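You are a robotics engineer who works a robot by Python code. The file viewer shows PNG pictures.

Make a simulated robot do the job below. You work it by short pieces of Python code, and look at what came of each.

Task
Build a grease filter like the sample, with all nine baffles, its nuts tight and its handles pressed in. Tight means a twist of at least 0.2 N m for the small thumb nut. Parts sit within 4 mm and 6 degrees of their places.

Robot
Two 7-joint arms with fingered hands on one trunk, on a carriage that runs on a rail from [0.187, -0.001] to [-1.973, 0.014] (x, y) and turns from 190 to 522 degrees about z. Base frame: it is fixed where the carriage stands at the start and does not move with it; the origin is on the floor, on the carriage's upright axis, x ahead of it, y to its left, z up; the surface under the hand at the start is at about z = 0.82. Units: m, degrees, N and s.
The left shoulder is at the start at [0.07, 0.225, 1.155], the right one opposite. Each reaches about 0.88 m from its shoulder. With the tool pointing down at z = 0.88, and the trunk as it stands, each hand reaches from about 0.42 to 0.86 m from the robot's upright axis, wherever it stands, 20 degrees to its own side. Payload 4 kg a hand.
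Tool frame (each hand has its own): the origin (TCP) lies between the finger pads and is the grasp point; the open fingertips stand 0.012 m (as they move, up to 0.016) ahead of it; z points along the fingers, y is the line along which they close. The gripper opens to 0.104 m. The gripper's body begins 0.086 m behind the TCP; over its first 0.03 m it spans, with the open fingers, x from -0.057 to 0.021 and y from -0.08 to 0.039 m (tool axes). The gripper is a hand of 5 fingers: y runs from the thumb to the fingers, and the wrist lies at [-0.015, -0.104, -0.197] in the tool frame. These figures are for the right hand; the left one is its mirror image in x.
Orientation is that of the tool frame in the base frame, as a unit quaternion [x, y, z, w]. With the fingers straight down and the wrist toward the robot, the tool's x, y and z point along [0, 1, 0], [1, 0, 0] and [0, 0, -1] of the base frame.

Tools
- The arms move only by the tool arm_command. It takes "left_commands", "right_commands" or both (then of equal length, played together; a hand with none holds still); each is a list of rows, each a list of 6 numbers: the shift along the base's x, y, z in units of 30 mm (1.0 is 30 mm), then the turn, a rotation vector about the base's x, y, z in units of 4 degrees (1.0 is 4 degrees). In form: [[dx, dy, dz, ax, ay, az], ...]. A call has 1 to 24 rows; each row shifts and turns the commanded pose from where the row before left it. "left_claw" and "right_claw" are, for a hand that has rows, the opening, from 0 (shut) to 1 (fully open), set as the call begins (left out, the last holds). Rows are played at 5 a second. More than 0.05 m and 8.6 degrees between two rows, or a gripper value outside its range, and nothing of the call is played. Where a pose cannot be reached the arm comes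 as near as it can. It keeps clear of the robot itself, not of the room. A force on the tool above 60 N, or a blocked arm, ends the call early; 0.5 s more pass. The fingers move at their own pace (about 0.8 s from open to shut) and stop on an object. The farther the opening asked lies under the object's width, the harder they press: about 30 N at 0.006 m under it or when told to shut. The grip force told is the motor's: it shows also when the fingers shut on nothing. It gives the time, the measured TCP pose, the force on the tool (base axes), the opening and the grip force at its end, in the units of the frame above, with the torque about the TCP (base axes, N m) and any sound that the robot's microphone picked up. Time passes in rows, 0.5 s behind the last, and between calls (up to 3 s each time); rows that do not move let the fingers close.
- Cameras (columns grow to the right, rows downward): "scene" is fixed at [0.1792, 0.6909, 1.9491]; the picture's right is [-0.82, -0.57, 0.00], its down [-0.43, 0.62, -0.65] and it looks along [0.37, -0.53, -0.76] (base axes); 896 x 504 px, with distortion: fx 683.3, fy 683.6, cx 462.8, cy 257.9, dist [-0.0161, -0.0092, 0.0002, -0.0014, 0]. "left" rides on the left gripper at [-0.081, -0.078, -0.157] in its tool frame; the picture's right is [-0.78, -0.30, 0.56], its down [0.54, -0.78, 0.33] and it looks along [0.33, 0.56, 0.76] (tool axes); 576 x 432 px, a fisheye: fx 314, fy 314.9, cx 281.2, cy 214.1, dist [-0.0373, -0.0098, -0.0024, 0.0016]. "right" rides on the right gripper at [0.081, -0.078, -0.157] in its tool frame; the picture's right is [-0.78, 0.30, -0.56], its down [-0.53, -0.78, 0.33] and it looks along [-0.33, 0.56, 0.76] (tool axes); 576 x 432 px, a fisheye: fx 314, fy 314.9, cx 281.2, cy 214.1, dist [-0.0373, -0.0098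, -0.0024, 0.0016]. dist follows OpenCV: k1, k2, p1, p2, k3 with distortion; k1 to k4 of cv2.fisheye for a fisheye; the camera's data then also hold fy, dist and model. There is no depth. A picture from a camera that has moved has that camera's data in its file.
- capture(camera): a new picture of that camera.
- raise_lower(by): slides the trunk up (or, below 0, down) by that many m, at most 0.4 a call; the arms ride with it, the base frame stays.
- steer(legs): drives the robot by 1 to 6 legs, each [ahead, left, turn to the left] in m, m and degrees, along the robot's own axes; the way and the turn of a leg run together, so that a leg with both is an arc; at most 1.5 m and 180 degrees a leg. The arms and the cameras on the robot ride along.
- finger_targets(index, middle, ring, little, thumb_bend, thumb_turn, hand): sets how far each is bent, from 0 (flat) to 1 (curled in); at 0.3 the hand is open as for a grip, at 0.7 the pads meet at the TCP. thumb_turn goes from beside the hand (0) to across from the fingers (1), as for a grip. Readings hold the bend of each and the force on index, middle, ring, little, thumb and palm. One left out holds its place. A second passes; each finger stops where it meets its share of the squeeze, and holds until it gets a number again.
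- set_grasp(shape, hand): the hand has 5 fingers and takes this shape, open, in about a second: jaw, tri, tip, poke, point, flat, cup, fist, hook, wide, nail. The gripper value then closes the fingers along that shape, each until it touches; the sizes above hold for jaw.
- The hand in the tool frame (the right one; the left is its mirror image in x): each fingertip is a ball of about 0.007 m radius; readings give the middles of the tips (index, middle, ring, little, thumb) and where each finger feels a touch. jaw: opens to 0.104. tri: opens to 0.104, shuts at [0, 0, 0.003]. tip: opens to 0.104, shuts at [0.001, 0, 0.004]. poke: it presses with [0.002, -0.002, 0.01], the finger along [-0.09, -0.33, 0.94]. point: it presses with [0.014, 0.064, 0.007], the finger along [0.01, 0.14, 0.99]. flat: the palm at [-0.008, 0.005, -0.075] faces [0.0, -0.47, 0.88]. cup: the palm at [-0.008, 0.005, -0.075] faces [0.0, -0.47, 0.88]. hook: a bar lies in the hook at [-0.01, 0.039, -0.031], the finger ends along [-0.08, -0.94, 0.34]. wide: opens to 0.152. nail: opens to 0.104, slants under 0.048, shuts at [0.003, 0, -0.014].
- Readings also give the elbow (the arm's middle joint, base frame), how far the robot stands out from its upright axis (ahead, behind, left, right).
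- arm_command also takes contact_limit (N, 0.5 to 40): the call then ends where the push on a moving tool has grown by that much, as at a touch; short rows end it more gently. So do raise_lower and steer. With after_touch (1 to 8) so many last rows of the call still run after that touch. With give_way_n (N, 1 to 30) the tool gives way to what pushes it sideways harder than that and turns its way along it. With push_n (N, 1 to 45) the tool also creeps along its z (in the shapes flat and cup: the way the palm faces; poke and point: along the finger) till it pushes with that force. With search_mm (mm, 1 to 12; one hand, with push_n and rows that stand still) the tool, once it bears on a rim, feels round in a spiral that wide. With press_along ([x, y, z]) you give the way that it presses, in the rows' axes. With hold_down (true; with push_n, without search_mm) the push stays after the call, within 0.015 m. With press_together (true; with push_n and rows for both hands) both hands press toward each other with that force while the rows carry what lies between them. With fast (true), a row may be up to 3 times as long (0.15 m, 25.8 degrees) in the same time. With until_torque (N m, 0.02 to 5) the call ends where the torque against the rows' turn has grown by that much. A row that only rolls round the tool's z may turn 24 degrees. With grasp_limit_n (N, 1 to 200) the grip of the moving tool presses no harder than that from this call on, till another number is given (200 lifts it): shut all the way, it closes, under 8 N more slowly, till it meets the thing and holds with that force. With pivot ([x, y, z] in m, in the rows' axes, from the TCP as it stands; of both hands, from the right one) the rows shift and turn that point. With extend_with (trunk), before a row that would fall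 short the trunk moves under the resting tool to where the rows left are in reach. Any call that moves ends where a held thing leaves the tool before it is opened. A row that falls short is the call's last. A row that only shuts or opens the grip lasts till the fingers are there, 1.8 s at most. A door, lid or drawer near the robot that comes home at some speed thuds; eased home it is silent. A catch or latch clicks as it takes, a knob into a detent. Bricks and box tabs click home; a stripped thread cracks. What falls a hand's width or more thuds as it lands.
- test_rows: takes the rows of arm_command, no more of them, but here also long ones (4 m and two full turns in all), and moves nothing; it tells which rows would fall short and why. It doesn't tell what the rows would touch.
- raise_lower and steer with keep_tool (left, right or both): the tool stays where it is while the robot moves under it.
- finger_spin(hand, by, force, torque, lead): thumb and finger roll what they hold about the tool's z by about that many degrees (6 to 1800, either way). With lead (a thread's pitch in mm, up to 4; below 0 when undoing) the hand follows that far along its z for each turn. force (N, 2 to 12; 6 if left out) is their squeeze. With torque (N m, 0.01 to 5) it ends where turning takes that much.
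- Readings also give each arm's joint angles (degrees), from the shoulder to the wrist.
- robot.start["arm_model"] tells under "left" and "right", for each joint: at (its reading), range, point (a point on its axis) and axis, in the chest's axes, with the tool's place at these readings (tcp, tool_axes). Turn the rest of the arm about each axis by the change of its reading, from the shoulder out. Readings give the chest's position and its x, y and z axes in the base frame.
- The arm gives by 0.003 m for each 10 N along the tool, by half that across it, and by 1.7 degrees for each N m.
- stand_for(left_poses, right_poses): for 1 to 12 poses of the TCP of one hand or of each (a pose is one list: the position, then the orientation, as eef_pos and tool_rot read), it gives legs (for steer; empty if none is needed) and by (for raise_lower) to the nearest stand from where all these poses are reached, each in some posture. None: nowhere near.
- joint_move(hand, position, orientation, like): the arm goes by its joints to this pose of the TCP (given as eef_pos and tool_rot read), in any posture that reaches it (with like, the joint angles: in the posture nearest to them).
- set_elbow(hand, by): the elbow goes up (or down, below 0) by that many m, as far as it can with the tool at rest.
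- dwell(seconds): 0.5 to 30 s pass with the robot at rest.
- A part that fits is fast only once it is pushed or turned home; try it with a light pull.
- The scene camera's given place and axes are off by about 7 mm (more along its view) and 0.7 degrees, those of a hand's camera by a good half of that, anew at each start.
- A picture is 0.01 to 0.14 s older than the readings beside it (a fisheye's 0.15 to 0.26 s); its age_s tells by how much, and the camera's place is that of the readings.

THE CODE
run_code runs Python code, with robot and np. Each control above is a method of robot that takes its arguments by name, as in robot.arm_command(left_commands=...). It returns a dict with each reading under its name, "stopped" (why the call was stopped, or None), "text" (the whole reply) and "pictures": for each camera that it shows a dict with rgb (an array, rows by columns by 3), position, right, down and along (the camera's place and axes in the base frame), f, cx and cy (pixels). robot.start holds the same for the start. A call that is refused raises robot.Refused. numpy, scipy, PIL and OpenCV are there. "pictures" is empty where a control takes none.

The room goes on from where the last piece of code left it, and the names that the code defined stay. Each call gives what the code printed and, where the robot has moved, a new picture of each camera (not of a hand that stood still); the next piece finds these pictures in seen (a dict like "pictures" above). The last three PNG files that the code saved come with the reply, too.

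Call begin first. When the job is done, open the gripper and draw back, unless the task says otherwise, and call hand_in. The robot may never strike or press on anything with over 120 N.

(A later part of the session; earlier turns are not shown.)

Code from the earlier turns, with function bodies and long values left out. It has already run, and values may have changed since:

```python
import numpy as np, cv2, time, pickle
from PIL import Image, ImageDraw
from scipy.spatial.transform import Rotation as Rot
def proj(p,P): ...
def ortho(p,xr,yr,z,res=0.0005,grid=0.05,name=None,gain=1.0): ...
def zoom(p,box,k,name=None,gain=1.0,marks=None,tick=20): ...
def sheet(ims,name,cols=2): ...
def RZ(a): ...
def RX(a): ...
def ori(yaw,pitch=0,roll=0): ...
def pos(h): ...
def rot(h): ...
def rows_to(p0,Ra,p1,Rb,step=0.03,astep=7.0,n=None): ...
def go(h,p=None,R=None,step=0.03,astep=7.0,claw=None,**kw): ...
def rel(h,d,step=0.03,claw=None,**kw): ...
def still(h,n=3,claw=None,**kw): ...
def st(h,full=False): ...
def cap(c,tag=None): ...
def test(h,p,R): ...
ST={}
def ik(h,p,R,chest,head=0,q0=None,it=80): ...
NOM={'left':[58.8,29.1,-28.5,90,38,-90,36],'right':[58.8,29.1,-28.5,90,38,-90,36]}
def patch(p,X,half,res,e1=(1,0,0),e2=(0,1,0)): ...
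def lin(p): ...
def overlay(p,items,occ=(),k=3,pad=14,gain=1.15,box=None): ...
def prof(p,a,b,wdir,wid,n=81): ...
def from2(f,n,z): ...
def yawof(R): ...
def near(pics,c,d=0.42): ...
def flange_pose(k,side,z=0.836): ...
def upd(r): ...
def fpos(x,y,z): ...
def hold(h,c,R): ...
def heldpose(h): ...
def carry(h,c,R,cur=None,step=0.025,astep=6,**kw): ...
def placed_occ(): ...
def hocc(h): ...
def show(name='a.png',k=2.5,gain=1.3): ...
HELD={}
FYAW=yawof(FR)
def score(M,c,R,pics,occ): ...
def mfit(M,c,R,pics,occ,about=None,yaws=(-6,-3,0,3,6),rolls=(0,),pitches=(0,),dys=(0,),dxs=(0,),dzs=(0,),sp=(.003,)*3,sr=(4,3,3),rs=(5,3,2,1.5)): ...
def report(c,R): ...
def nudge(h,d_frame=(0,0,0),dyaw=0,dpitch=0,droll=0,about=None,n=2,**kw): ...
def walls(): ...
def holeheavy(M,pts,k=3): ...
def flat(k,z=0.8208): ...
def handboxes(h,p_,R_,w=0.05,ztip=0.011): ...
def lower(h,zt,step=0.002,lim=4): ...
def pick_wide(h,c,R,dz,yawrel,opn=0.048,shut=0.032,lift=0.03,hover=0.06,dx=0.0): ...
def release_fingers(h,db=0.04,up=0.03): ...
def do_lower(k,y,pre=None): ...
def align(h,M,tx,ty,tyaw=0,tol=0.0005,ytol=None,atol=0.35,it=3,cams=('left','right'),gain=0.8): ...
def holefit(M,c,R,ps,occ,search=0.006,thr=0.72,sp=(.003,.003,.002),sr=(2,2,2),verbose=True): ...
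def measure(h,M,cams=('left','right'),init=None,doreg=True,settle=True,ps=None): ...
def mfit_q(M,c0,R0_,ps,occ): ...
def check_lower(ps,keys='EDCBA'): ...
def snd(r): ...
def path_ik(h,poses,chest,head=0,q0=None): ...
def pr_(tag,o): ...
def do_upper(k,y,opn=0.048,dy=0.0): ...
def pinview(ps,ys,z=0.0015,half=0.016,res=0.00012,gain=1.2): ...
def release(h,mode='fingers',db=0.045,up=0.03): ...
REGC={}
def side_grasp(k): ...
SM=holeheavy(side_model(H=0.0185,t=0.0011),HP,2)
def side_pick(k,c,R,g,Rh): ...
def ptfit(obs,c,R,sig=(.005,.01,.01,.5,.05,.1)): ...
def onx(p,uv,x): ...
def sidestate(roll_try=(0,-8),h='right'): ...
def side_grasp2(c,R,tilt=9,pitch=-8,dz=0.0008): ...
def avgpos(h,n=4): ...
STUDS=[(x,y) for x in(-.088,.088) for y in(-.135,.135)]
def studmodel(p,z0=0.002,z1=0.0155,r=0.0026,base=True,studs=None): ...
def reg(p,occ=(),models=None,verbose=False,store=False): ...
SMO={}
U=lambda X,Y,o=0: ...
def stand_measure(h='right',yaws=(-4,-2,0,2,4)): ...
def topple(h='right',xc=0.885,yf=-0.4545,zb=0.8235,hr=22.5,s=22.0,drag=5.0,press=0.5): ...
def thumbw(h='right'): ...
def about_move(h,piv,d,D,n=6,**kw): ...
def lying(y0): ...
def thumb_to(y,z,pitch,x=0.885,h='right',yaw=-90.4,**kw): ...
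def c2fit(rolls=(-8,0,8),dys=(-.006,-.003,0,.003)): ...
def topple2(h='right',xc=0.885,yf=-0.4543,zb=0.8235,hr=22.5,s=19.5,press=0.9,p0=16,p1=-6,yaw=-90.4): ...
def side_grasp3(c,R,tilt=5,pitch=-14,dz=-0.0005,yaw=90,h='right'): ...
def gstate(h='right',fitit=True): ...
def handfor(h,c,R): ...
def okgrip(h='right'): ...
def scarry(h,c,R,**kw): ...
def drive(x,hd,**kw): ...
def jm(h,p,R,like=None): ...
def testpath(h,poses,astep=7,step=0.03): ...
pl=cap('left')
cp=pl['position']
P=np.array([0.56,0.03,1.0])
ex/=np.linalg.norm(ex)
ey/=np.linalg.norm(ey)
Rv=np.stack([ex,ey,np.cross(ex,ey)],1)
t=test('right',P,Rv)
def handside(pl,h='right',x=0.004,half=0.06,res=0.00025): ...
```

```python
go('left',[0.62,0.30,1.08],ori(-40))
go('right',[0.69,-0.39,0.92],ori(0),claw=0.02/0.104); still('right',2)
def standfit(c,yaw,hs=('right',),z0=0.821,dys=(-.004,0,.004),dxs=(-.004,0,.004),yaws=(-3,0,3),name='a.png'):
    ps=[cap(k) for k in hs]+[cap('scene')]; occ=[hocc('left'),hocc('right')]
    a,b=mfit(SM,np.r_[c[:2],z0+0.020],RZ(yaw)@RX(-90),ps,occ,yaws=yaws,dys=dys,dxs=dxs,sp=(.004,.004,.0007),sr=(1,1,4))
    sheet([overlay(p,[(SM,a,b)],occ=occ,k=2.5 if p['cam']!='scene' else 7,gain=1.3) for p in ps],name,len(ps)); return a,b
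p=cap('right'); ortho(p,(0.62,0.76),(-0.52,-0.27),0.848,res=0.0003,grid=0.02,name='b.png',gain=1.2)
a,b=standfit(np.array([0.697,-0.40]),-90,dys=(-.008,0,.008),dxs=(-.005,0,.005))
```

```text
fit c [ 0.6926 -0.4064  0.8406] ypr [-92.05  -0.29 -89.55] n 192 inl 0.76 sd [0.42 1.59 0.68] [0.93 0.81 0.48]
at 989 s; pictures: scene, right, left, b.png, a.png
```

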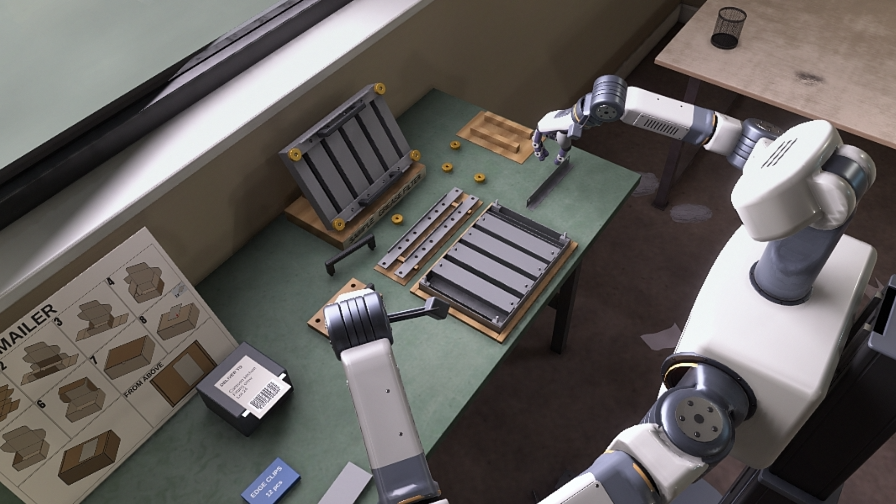

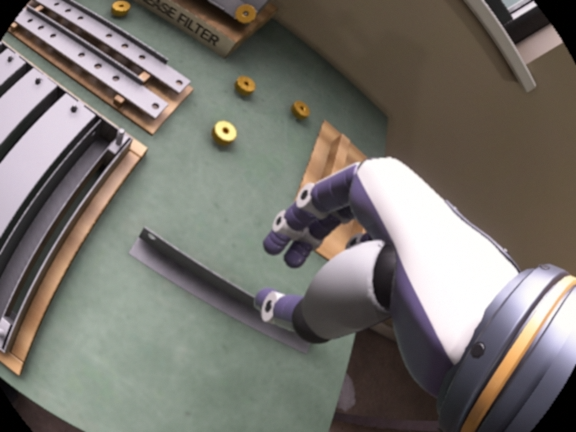

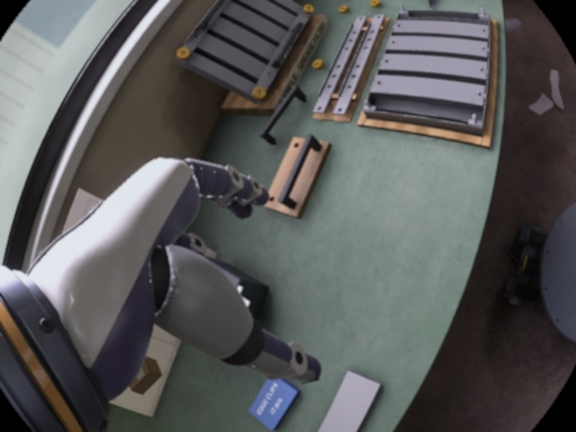

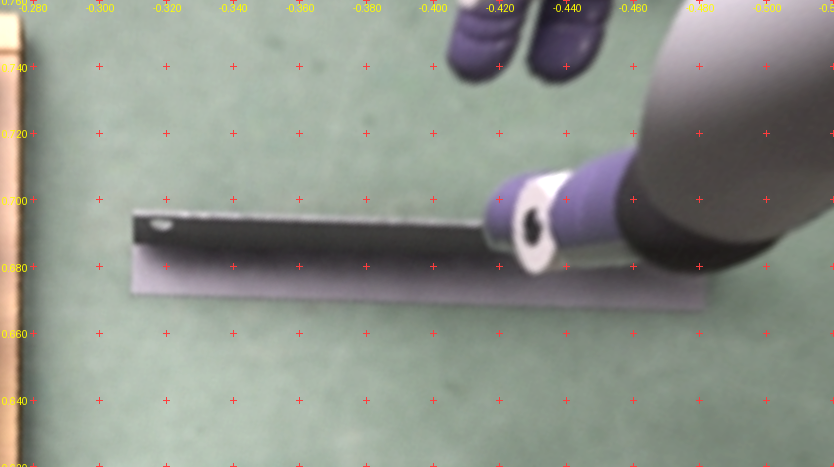

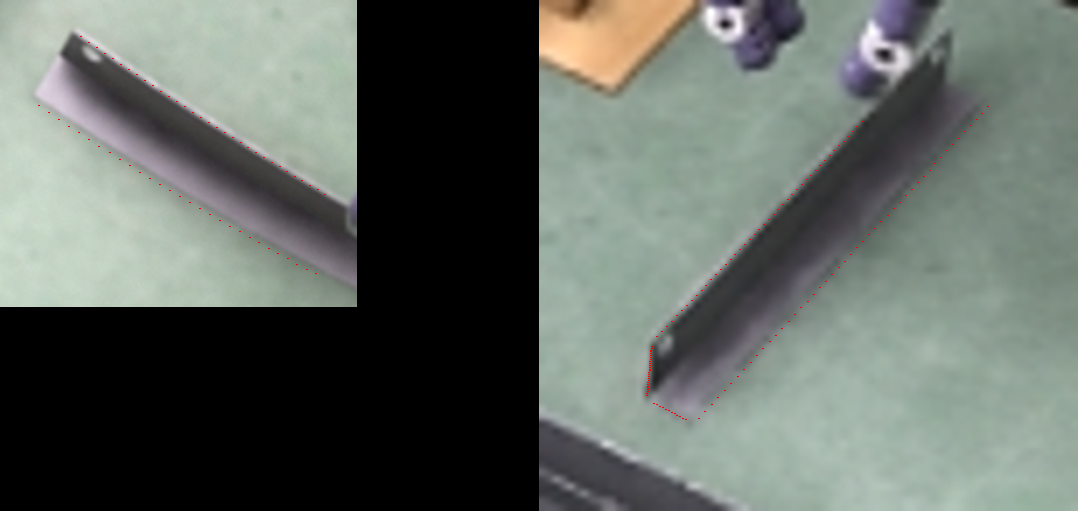

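```python
def thin_pick(h,c,yawp,yawh,z0=0.821,depth=0.010,lim=6,opn=0.02,lift=0.012,pitch=0):
    """c: xy of plate mid-plane centre; yawp: piece yaw; yawh: hand yaw"""
    Rh=ori(yawh,pitch); P=np.r_[c[:2],z0+0.027-depth]; g=P-Rh@np.array([0,-0.002,0.0035])
    go(h,g+[0,0,0.035],Rh,claw=opn/0.104,step=0.02); still(h,1)
    r=go(h,g,Rh,step=0.004,contact_limit=3)
    if r['stopped']: st(h); print(ST.get(h+'_touch')); return False
    still(h,8,claw=0,grasp_limit_n=lim); st(h); print(ST.get(h+'_touch'))
    Rp=RZ(yawp)@RX(-90); hold(h,np.r_[c[:2],z0+0.020]+Rp@np.array([0,0,0.0005]),Rp)
    r=rel(h,[0,0,lift],step=0.004); st(h); return not r['stopped']
ok=thin_pick('right',np.array([0.693,-0.407]),-91.9,-1.9)
a,b,p,q=stand_measure('right'); sheet([overlay(p,[(SM,a,b)],occ=[hocc('right')],k=2.5),overlay(q,[(SM,a,b)],occ=[hocc('right')],k=7)],'a.png',2)
print(testpath('right',[([0.66,-0.38,0.88],ori(90)),([0.66,-0.33,0.915],ori(90)),([0.66,0.14,0.915],ori(90)),([0.66,0.16,0.842],ori(90))])[:700])
```

```text
right pos [ 0.6954 -0.4074  0.8405] ypr [-1.9  0.1 -0.2] F [-0.2, -0.6, -0.4] T [-0.01, 0.02, 0.01] w 0.0 gf 6.4 ff [2.6, 2.7, 0.1, 0.0, 5.4, 0.0]
[[0.0094, 0.0, 0.0039], [-0.0093, 0.0006, 0.0047], None, None, [-0.0001, -0.0003, 0.0032]]
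right pos [ 0.696  -0.4076  0.8525] ypr [-2.1  0.1 -0.2] F [0.7, 0.1, -0.3] T [-0.01, -0.02, 0.03] w 0.0 gf 6.0 ff [2.5, 2.7, 0.0, 0.1, 5.4, 0.1]
  fit c [ 0.6959 -0.4078  0.8527] ypr [-92.45  -1.91 -85.4 ] n 141 inl 0.97 sd [0.8  1.66 1.69] [1.85 0.99 0.85]
    [('edge', array([ 0.6983, -0.3377,  0.8573])), ('bend', array([ 0.7004, -0.3387,  0.8304])), ('tip', array([ 0.682 , -0.3379,  0.829 ]))]
    [('edge', array([ 0.6923, -0.4775,  0.862 ])), ('bend', array([ 0.6945, -0.4784,  0.8351])), ('tip', array([ 0.676 , -0.4777,  0.8336]))]
every row is in reach
right fingertips at the last pose, as now bent (base frame): [[0.651, 0.166, 0.838], [0.669, 0.166, 0.838], [0.685, 0.156, 0.908], [0.697, 0.155, 0.912], [0.66, 0.153, 0.839]]
at 1001 s; pictures: scene, right, a.png
```

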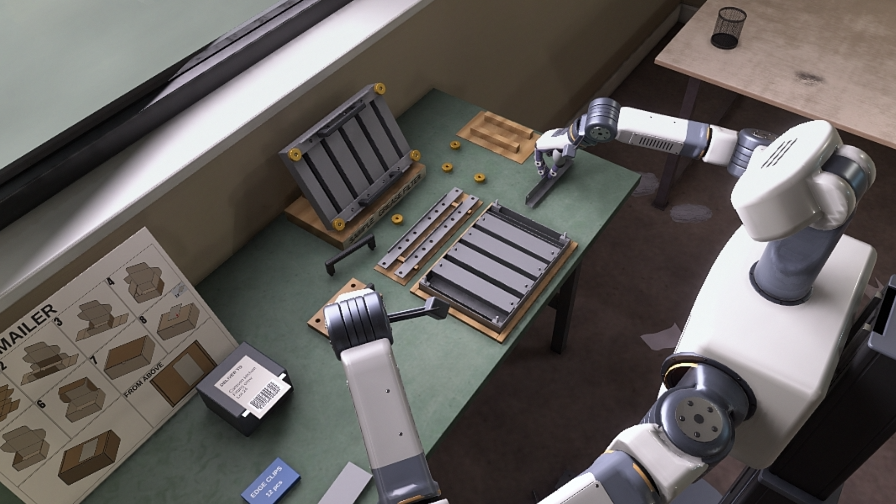

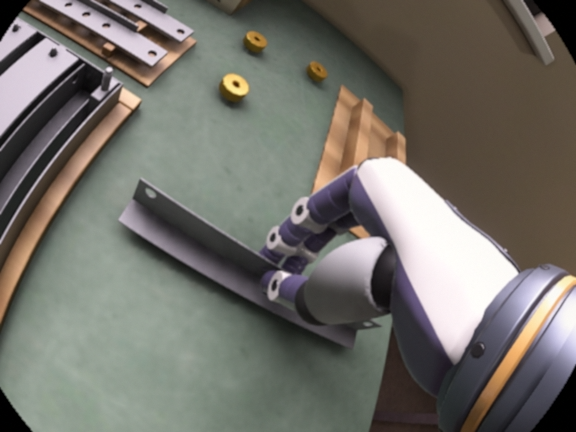

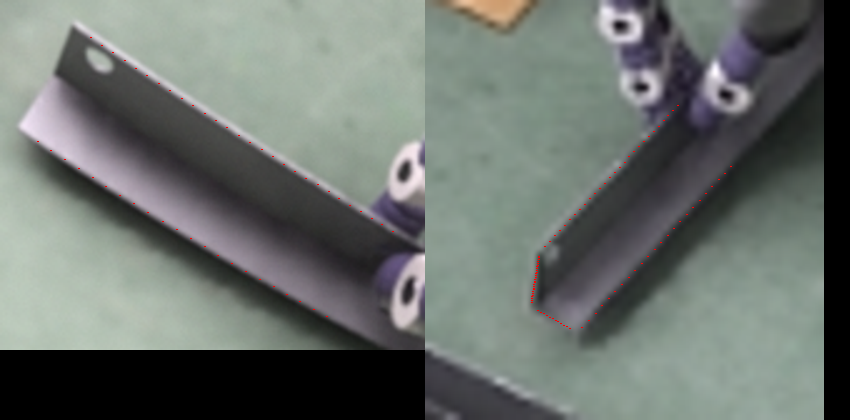

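```python
p1=cap('right')
r=go('right',[0.67,-0.405,0.86],ori(45),step=0.015,astep=4); r=go('right',[0.66,-0.40,0.86],ori(90),step=0.015,astep=4); st('right',True)
p2=cap('right')
sheet([zoom(p,(110,170,400,360),3,gain=1.2) for p in(p1,p2)],'a.png',2)
```

```text
right pos [ 0.6584 -0.3996  0.8599] ypr [89.8  0.1  0.5] F [0.8, -0.1, -1.6] T [0.02, 0.02, -0.02] w 0.0 gf 5.9 ff [2.6, 2.8, 0.1, 0.0, 5.3, 0.0]
   j [51.2, 51.0, -37.1, 62.9, 97.1, -95.9, -86.4] elbow [0.3574, -0.4822, 1.0341] chest [0.1023, -0.0007, 1.159] 
   tips [[0.0087, 0.0057, 0.0039], [-0.0087, 0.0059, 0.0034], [-0.025, -0.0037, -0.0663], [-0.0365, -0.0051, -0.07], [0.0004, -0.0066, 0.0034]] [0.7, 0.7, 1.0, 1.0, 0.7, 1.0]
at 1009 s; pictures: scene, right, a.png
```

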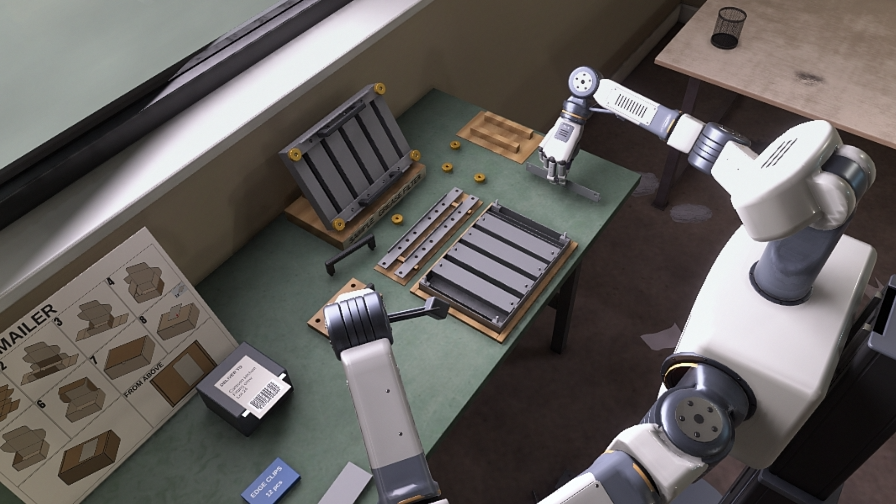

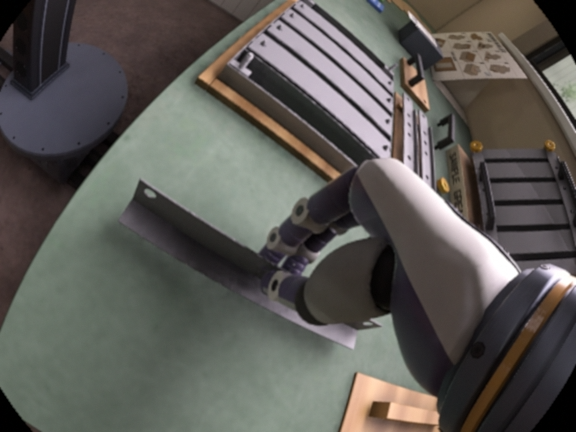

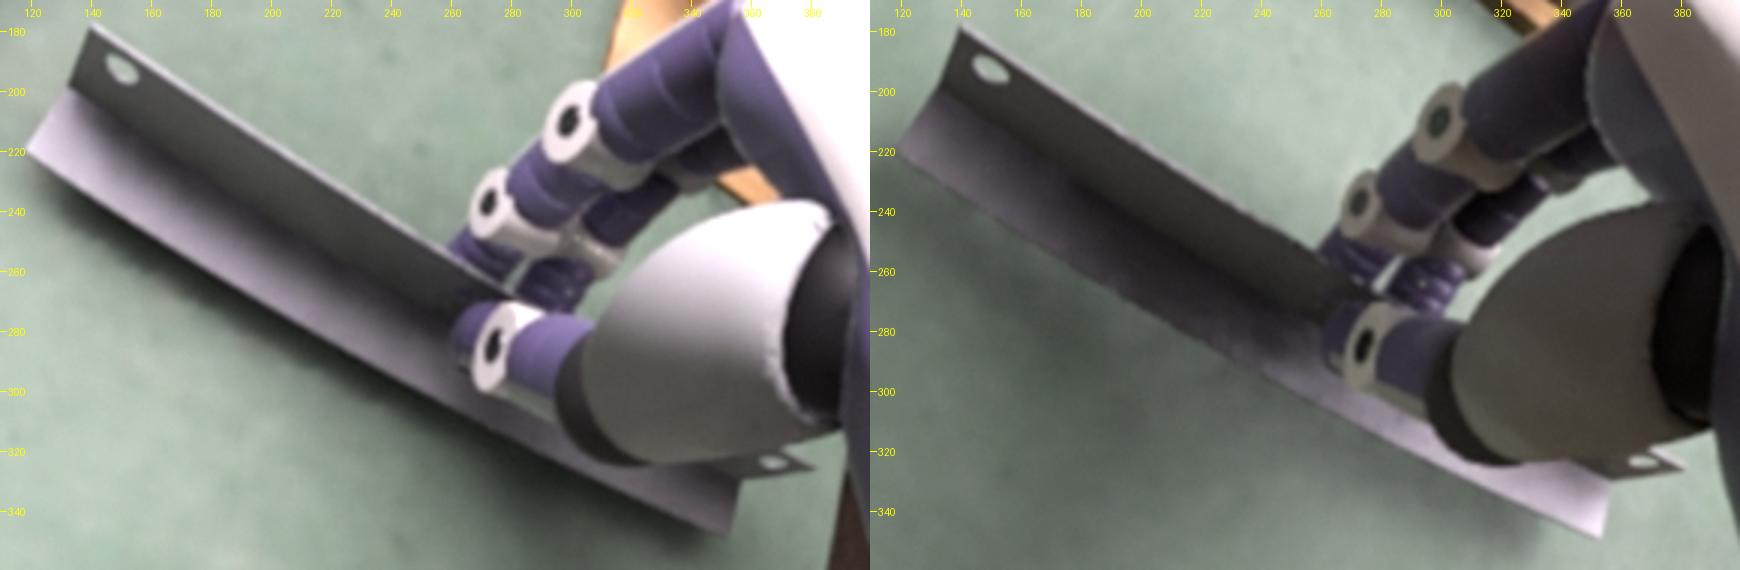

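```python
go('left',[0.60,0.38,1.10],ori(-30))
r=go('right',[0.66,-0.37,0.915],ori(90),step=0.015); assert not r['stopped']
r=go('right',[0.66,0.15,0.915],ori(90),step=0.025); st('right'); assert not r['stopped']
r=go('right',[0.66,0.18,0.856],ori(90),step=0.012); st('right')
a,b,p,q=stand_measure('right',yaws=(0,))
sheet([zoom(p,(110,170,400,360),3,gain=1.2) for p in(p1,p)],'a.png',2)
```

```text
right pos [0.6602 0.1519 0.9157] ypr [90.1  0.1  0.2] F [0.2, -0.3, -1.4] T [-0.01, 0.01, -0.01] w 0.0 gf 5.9 ff [2.6, 2.5, 0.0, 0.1, 5.2, 0.0]
right pos [0.6601 0.1799 0.8549] ypr [89.8 -0.   0.1] F [-0.2, 0.3, -0.4] T [-0.01, 0.0, -0.01] w 0.0 gf 5.5 ff [2.7, 2.7, 0.0, 0.0, 5.4, 0.1]
  fit c [0.6567 0.1794 0.855 ] ypr [  0.56  -0.43 -85.77] n 230 inl 0.57 sd [0.47 0.59 1.21] [0.81 0.94 0.45]
    [('edge', array([0.5867, 0.1782, 0.8614])), ('bend', array([0.5869, 0.1802, 0.8345])), ('tip', array([0.5871, 0.1618, 0.8332]))]
    [('edge', array([0.7267, 0.1796, 0.8625])), ('bend', array([0.7268, 0.1816, 0.8356])), ('tip', array([0.727 , 0.1631, 0.8342]))]
at 1020 s; pictures: scene, right, left, a.png
```

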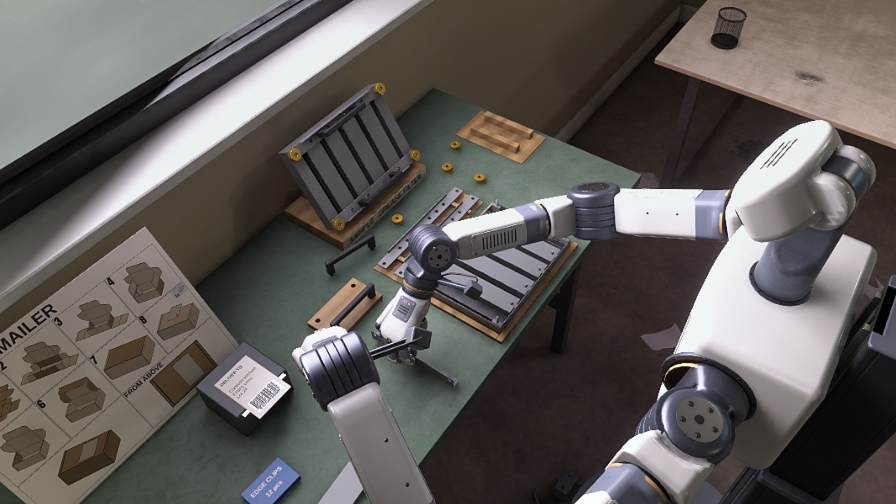

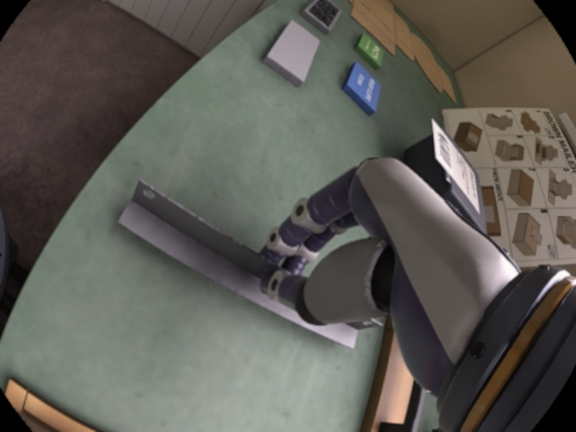

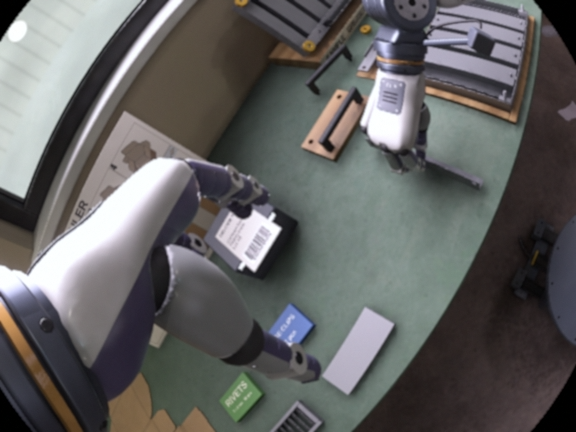

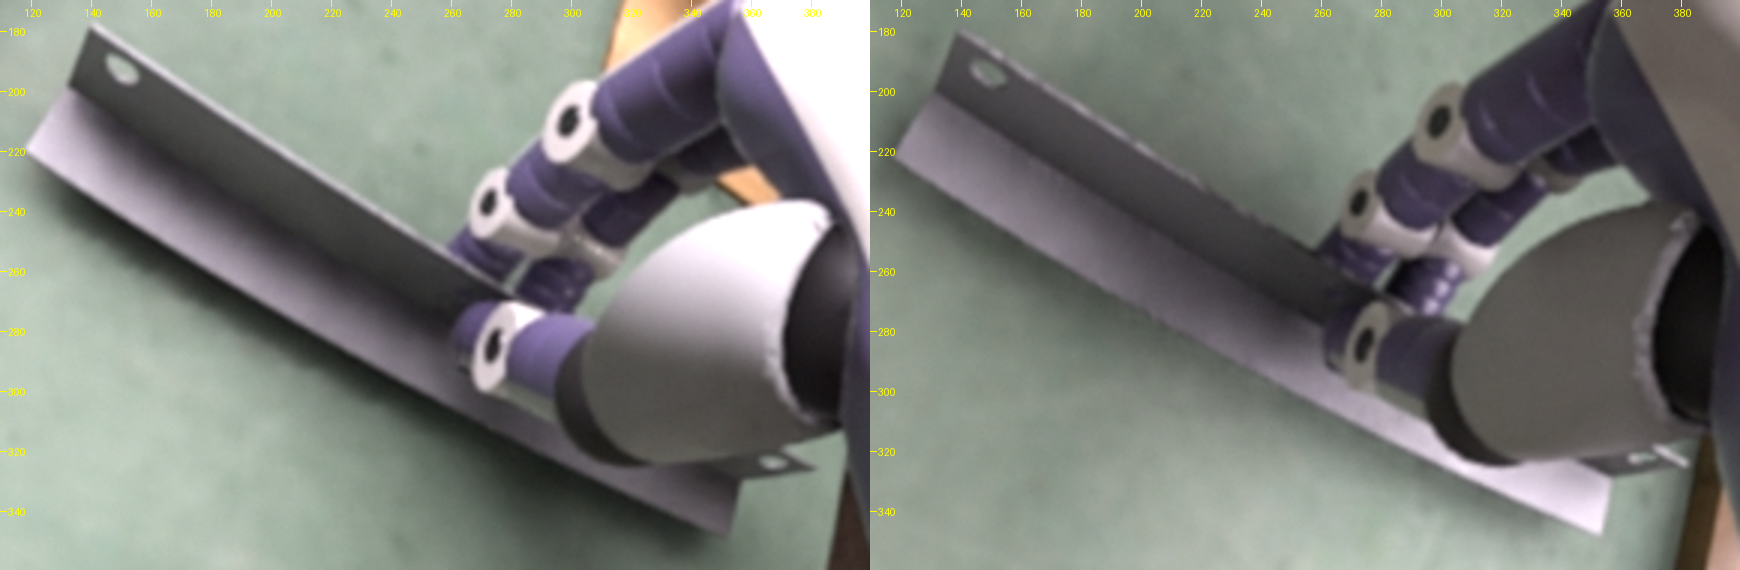

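```python
r=go('right',[0.66,0.18,0.8405],ori(90,-2),step=0.003,contact_limit=3); st('right')
still('right',5,claw=0.02/0.104); st('right'); assert max(ST['right_finger forces'])<0.6
rel('right',[0,0,0.04],step=0.008); go('right',[0.66,0.10,0.98],ori(80)); go('right',[0.68,-0.22,1.0],ori(60),claw=1.0)
print(testpath('left',[([0.66,0.18,0.92],ori(-90)),([0.66,0.18,0.84],ori(-90)),([0.66,0.18,0.86],ori(0)),([0.66,0.18,0.86],ori(90)),([0.66,0.18,0.87],ori(90,-70)),([0.655,0.02,0.868],ori(90,-70))])[:900])
go('left',[0.66,0.19,0.92],ori(-90),claw=0.02/0.104); still('left',2); st('left',True)
a,b=standfit(np.array([0.658,0.181]),0,hs=('left','right'),dxs=(-.002,.002),dys=(-.002,0,.002),yaws=(-1,1))
p=cap('left'); ortho(p,(0.54,0.78),(0.14,0.22),0.848,res=0.0003,grid=0.02,name='b.png',gain=1.2)
```

```text
right pos [0.6596 0.178  0.8417] ypr [90.1 -1.8 -0.5] F [-0.5, 0.3, 1.5] T [-0.04, 0.01, 0.0] w 0.0 gf 6.0 ff [2.8, 2.9, 0.0, 0.0, 5.4, 0.0]
right pos [0.6594 0.1778 0.8415] ypr [90.1 -1.8 -0.5] F [0.4, -0.7, 0.0] T [-0.01, 0.01, -0.02] w 0.0194 gf 0.0 ff [0.0, 0.0, 0.0, 0.0, 0.1, 0.0]
every row is in reach
left fingertips at the last pose, as now bent (base frame): [[0.663, 0.037, 0.813], [0.647, 0.036, 0.811], [0.63, 0.069, 0.893], [0.619, 0.075, 0.897], [0.655, -0.001, 0.924]]
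left pos [0.6612 0.1884 0.921 ] ypr [-89.8  -0.1  -0.2] F [-0.7, 0.2, -0.3] T [0.02, 0.01, 0.02] w 0.0166 gf 0.1 ff [0.0, 0.0, 0.0, 0.1, 0.0, 0.0]
   j [81.1, 48.9, -84.2, 85.7, 115.7, -67.9, -59.9] elbow [0.4095, 0.4689, 1.1271] chest [0.1023, -0.0012, 1.1627] 
   tips [[-0.0077, 0.0162, 0.0038], [0.0095, 0.017, 0.0042], [0.0247, -0.0073, -0.055], [0.0358, -0.0079, -0.0621], [0.0002, -0.0162, 0.0027]] [0.63, 0.63, 0.95, 0.96, 0.64, 1.0]
  fit c [0.6568 0.1769 0.8398] ypr [ 3.200e-01 -3.000e-02 -9.022e+01] n 511 inl 0.85 sd [0.19 0.2  0.28] [0.55 0.28 0.17]
at 1035 s; pictures: scene, right, left, a.png, b.png
```

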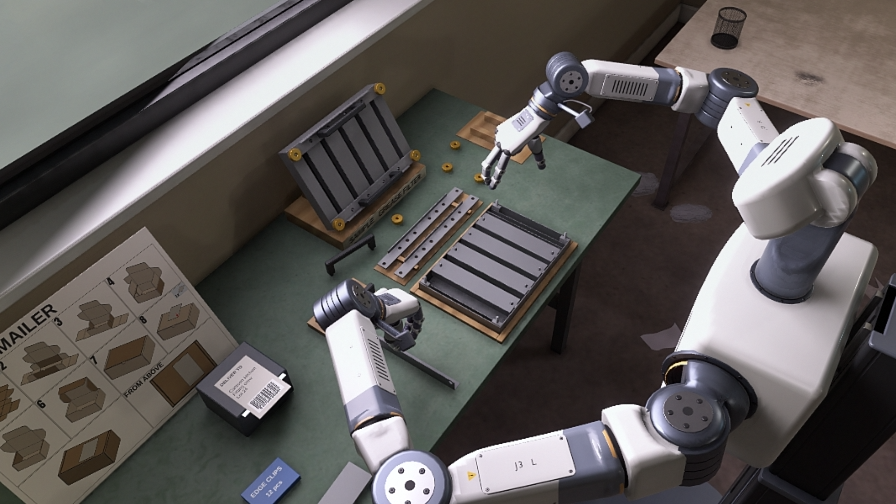

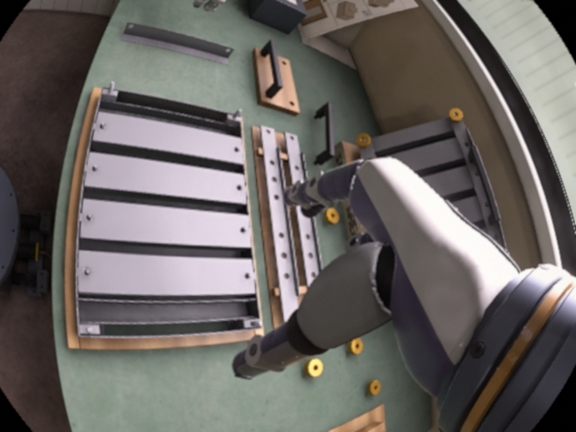

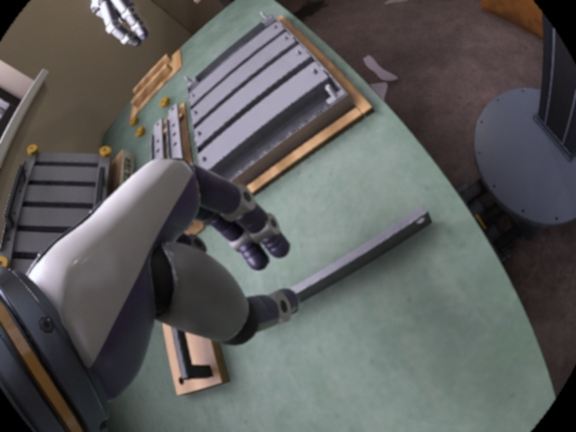

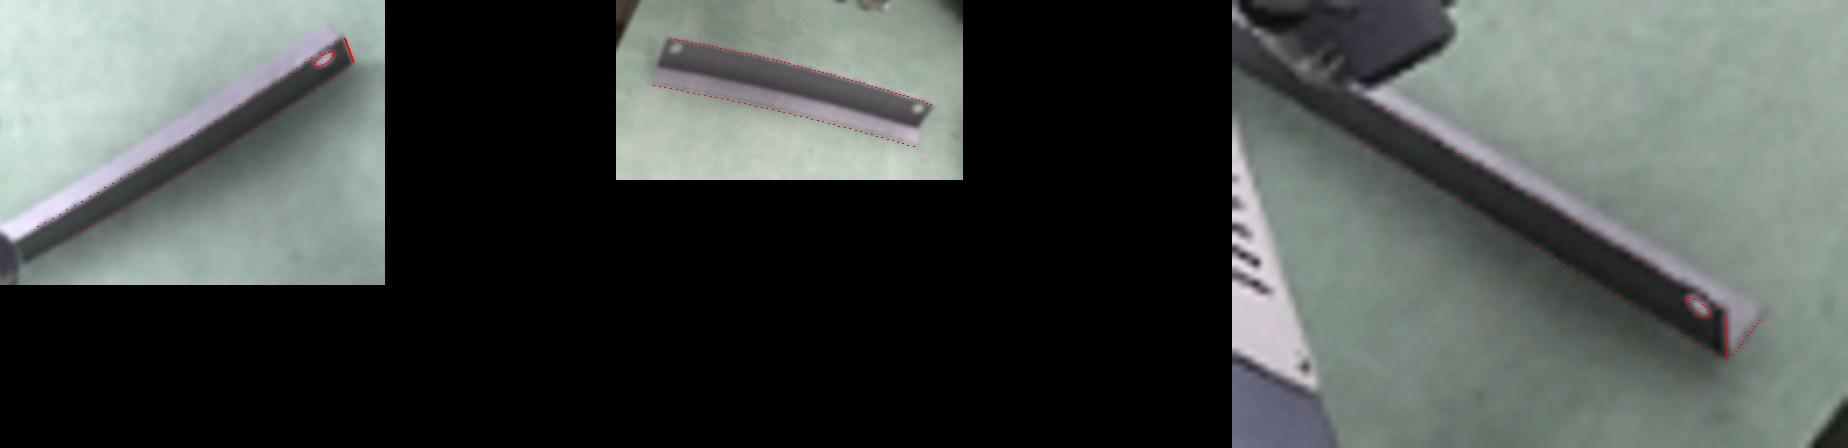

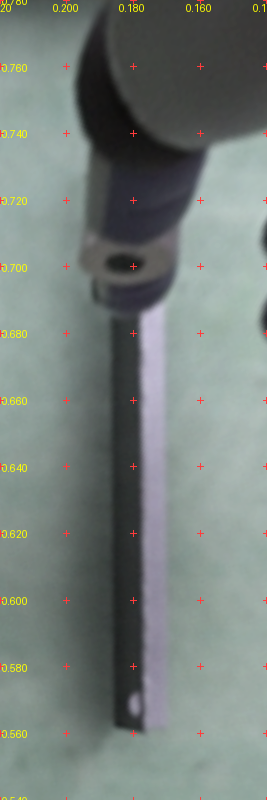

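```python
def thin_pick(h,c,yawp,yawh,z0=0.821,depth=0.010,lim=6,opn=0.02,lift=0.012,pitch=0):
    Rh=ori(yawh,pitch); P=np.r_[c[:2],z0+0.027-depth]; g=P-Rh@np.array([0,-0.0003,0.0035])
    go(h,g+[0,0,0.03],Rh,claw=opn/0.104,step=0.02); still(h,1)
    r=go(h,g,Rh,step=0.004,contact_limit=3)
    if r['stopped']: st(h); print(ST.get(h+'_touch')); return False
    still(h,8,claw=0,grasp_limit_n=lim); st(h); print(ST.get(h+'_touch'))
    Rp=RZ(yawp)@RX(-90); hold(h,np.r_[c[:2],z0+0.020]+Rp@np.array([0,0,0.0005]),Rp)
    r=rel(h,[0,0,lift],step=0.004); st(h); return not r['stopped']
def inhand(h,M=None,cams=None,rolls=(-4,0,4),name='a.png',verbose=True):
    M=M or SM; o='right' if h=='left' else 'left'; ps=[cap(k) for k in (cams or (h,o))]; c,R=heldpose(h); occ=[hocc('left'),hocc('right')]
    a,b=mfit(M,c,R,ps,occ,about=pos(h)+rot(h)@[0,0,0.0035],yaws=(-1.5,0,1.5),rolls=rolls,pitches=(-1.5,1.5),sp=(.002,.002,.002),sr=(6,4,4)); hold(h,a,b)
    Rr=HELD[h][1]; print('   in hand: origin',np.round(HELD[h][0]*1e3,1),'plate dir (to flange)',np.round(Rr[:,1],3),'long',np.round(Rr[:,0],3),'ff',ST[h+'_finger forces'])
    sheet([overlay(p,[(M,a,b)],occ=occ,k=3 if p['cam']!='scene' else 6,gain=1.3) for p in ps],name,len(ps)); return a,b
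go('right',[0.68,-0.08,1.0],ori(60,10))
ok=thin_pick('left',np.array([0.657,0.1764]),0.3,-89.7,z0=0.820,depth=0.0065,lim=7,lift=0.014); assert ok
inhand('left')
r=go('left',[0.66,0.18,0.858],ori(-30),step=0.015,astep=4); assert not r['stopped']
r=go('left',[0.66,0.18,0.858],ori(30),step=0.015,astep=4); assert not r['stopped']
r=go('left',[0.66,0.18,0.858],ori(90,-35),step=0.015,astep=3.5); st('left',True); assert not r['stopped']
inhand('left',name='b.png')
```

```text
left pos [0.6566 0.1763 0.8438] ypr [-89.9   0.    0.5] F [0.4, -0.2, -0.2] T [-0.07, -0.04, 0.0] w 0.0 gf 7.2 ff [3.7, 3.7, 0.1, 0.1, 7.3, 0.1]
[[-0.0078, 0.001, 0.0037], [0.0088, 0.0011, 0.0043], None, None, [-0.0002, 0.0004, 0.0029]]
left pos [0.6576 0.1763 0.8581] ypr [-89.9   0.    0.3] F [0.0, -0.2, -0.5] T [0.0, 0.01, 0.03] w 0.0 gf 6.5 ff [3.8, 3.4, 0.0, 0.1, 7.2, 0.1]
  fit c [0.6558 0.1737 0.852 ] ypr [-2.000e-02  1.600e+00 -8.672e+01] n 301 inl 0.54 sd [0.14 0.48 0.52] [1.61 0.41 0.32]
   in hand: origin [-1.8  2.6  6.1] plate dir (to flange) [-0.034 -0.057  0.998] long [0.999 0.002 0.034] ff [3.8, 3.4, 0.0, 0.1, 7.2, 0.1]
left pos [0.6595 0.1803 0.8574] ypr [ 89.3 -35.2  -0.2] F [0.4, 0.6, -1.4] T [-0.01, -0.01, -0.01] w 0.0 gf 7.1 ff [4.5, 3.7, 0.0, 0.0, 7.6, 0.1]
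   j [64.7, 41.1, -68.3, 94.0, 70.1, -96.8, 137.7] elbow [0.4201, 0.435, 1.0534] chest [0.1017, -0.0017, 1.1631] 
   tips [[-0.0091, 0.0065, 0.0042], [0.0086, 0.006, 0.004], [0.0257, -0.0038, -0.0662], [0.0372, -0.0061, -0.0703], [-0.0016, -0.0057, 0.0029]] [0.7, 0.7, 1.0, 1.0, 0.7, 1.0]
  fit c [0.6626 0.1772 0.8546] ypr [-178.89    3.51  -52.19] n 512 inl 0.64 sd [0.16 0.25 0.34] [0.65 0.27 0.21]
   in hand: origin [-3.2 -0.9  4.1] plate dir (to flange) [-0.064 -0.045  0.997] long [0.998 0.01  0.064] ff [4.5, 3.7, 0.0, 0.0, 7.6, 0.1]
at 1055 s; pictures: scene, right, left, a.png, b.png
```

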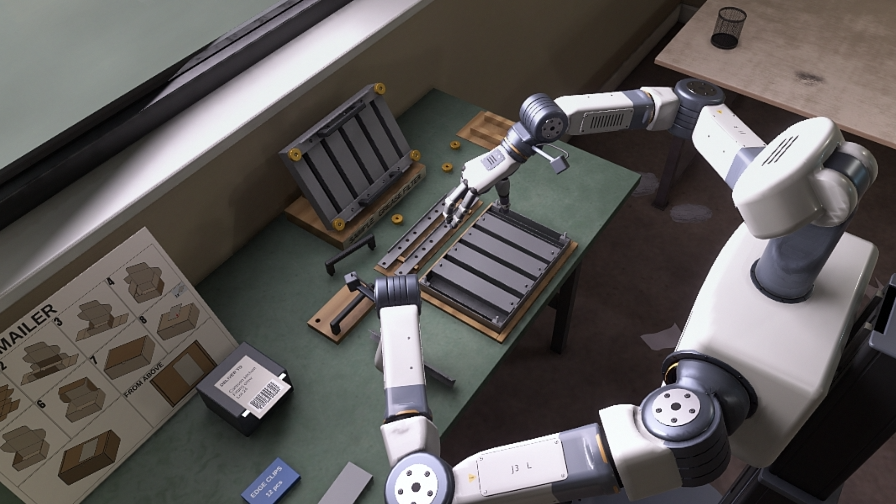

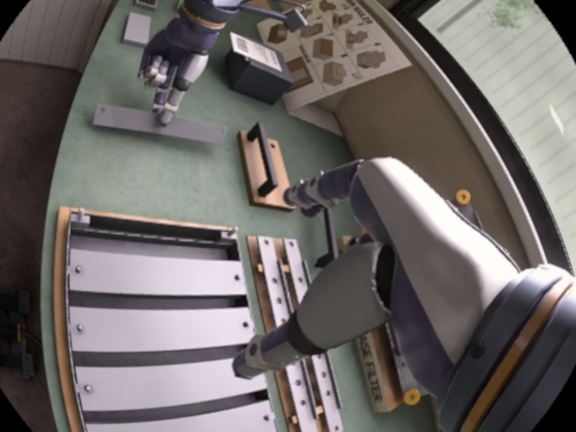

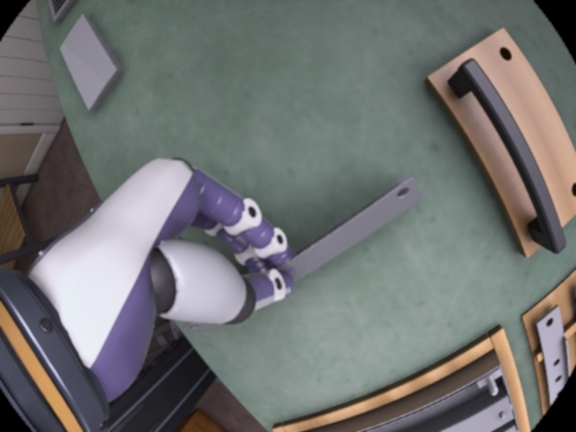

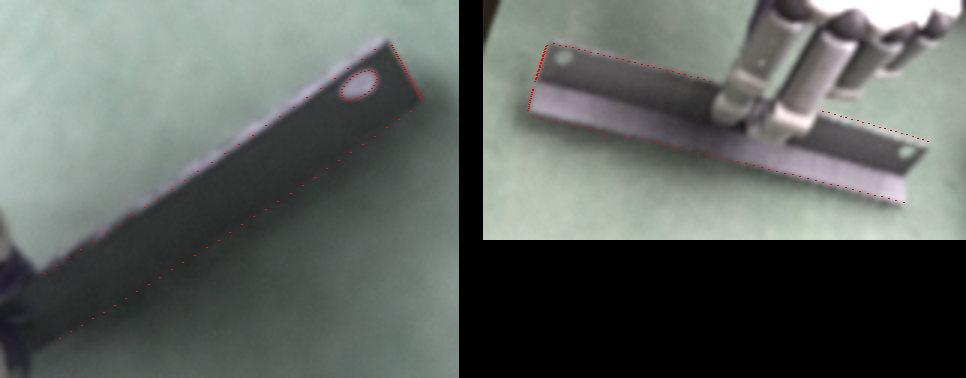

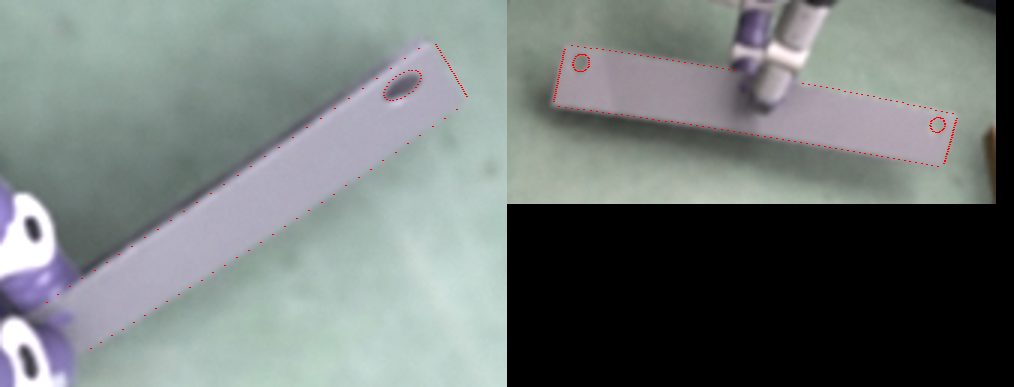

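```python
r=go('left',[0.66,0.17,0.858],ori(90,-55),step=0.015,astep=3); st('left'); assert not r['stopped']
inhand('left')
c,R=heldpose('left'); r=carry('left',np.array([0.657,0.15,0.858]),RZ(180+FYAW)@RX(-20),step=0.01,astep=2.5); st('left',True); assert not r['stopped']
inhand('left',name='b.png',rolls=(-6,-2,2))
```

```text
left pos [0.6599 0.1688 0.8589] ypr [ 90.8 -55.    0.5] F [0.3, 0.3, -1.3] T [0.03, 0.01, 0.0] w 0.0 gf 7.0 ff [4.5, 3.6, 0.0, 0.0, 7.7, 0.0]
  fit c [0.6638 0.1668 0.8553] ypr [-178.17    3.27  -42.26] n 582 inl 0.80 sd [0.13 0.34 0.39] [0.91 0.25 0.24]
   in hand: origin [-3.9  1.8  3.7] plate dir (to flange) [-0.061  0.126  0.99 ] long [0.998 0.037 0.057] ff [4.5, 3.6, 0.0, 0.0, 7.7, 0.0]
left pos [0.6543 0.1538 0.8614] ypr [ 97.9 -77.   11.5] F [0.1, -0.2, -1.3] T [-0.02, -0.03, 0.0] w 0.0 gf 7.5 ff [4.4, 3.9, 0.1, 0.0, 7.5, 0.1]
   j [48.9, 46.4, -53.2, 84.0, 100.7, -77.0, 111.9] elbow [0.3668, 0.4578, 1.0099] chest [0.1033, -0.0015, 1.1622] 
   tips [[-0.0091, 0.0065, 0.0042], [0.0086, 0.006, 0.004], [0.0257, -0.0038, -0.0662], [0.0372, -0.0061, -0.0703], [-0.0016, -0.0057, 0.0029]] [0.7, 0.7, 1.0, 1.0, 0.7, 1.0]
  fit c [0.6571 0.1498 0.8599] ypr [179.54  -1.04 -15.09] n 584 inl 0.80 sd [0.14 0.33 0.32] [1.03 0.23 0.24]
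   in hand: origin [-3.1  0.5  4. ] plate dir (to flange) [-0.053  0.039  0.998] long [0.998 0.015 0.053] ff [4.4, 3.9, 0.1, 0.0, 7.5, 0.1]
at 1060 s; pictures: scene, left, a.png, b.png
```

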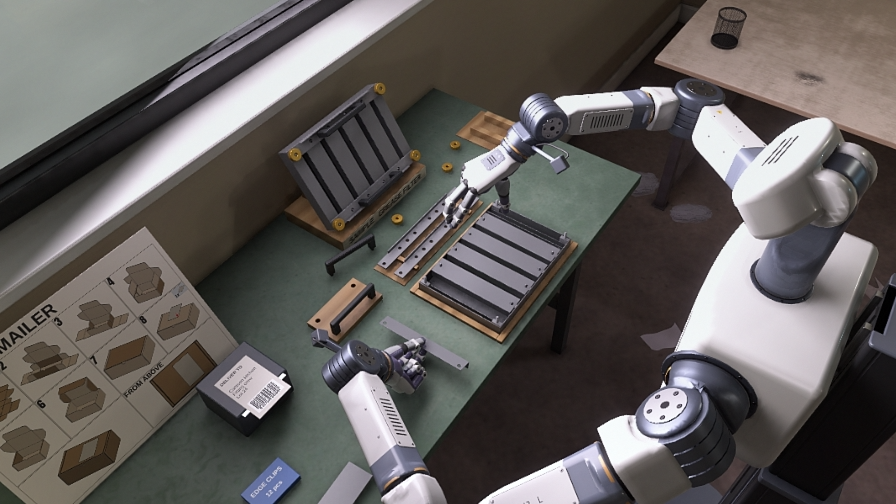

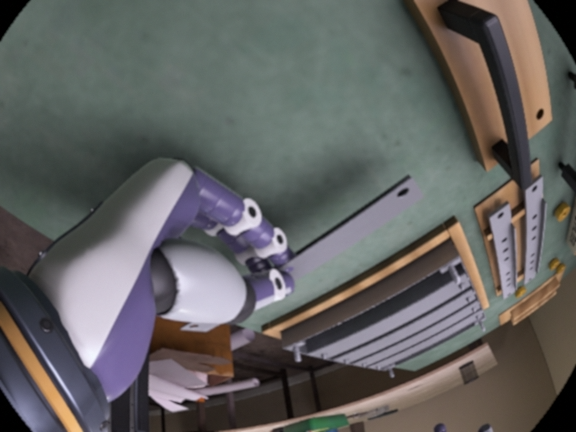

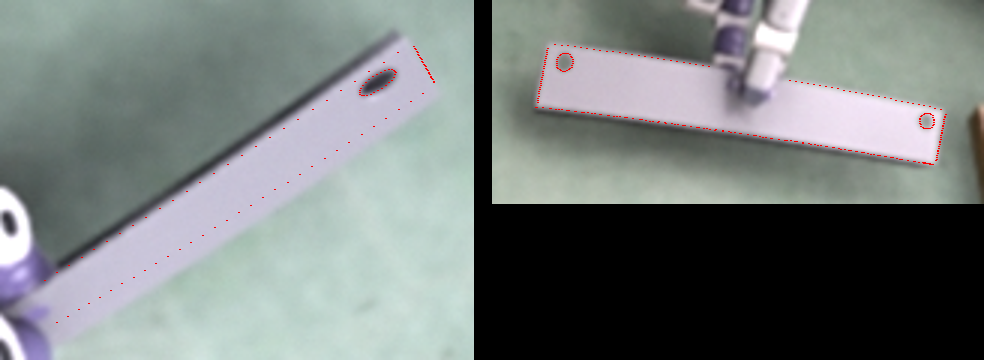

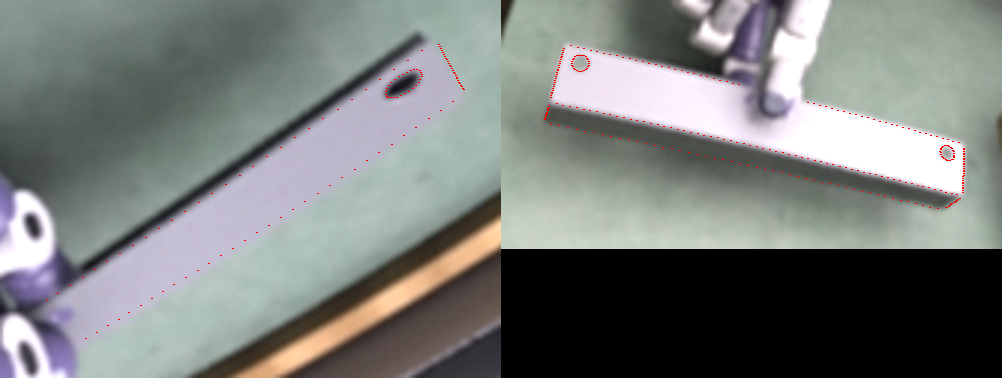

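```python
pl=cap('left'); pr=cap('right'); occ=[hocc('left'),hocc('right')]+placed_occ()
print(SMO,STUDS); print({k:(v if not isinstance(v,tuple) else '...') for k,v in list(REGC.items())[:0]})
pl2=reg(pl,occ,verbose=True); pr2=reg(pr,occ,verbose=True)
mk=[fpos(x,0.142,0) for x in np.linspace(-0.1,0.1,6)]+[fpos(x,0.135,0.018) for x in(-0.088,0.088)]
def box_of(p,pts,pad=15):
    uv=proj(p,np.array(pts)); return (uv[:,0].min()-pad,uv[:,1].min()-pad,uv[:,0].max()+pad,uv[:,1].max()+pad)
zoom(pl2,box_of(pl2,mk,20),7,'a.png',gain=1.5,marks=mk); zoom(pr2,box_of(pr2,mk,20),8,'b.png',gain=1.4,marks=mk)
```

```text
{} [(-0.088, -0.135), (-0.088, 0.135), (0.088, -0.135), (0.088, 0.135)]
{}
  reg left [ 0.2 -1.1 -0. ] n166
  reg right [-0.8 -0.7  0.1] n125
at 1060 s; pictures: a.png, b.png
```

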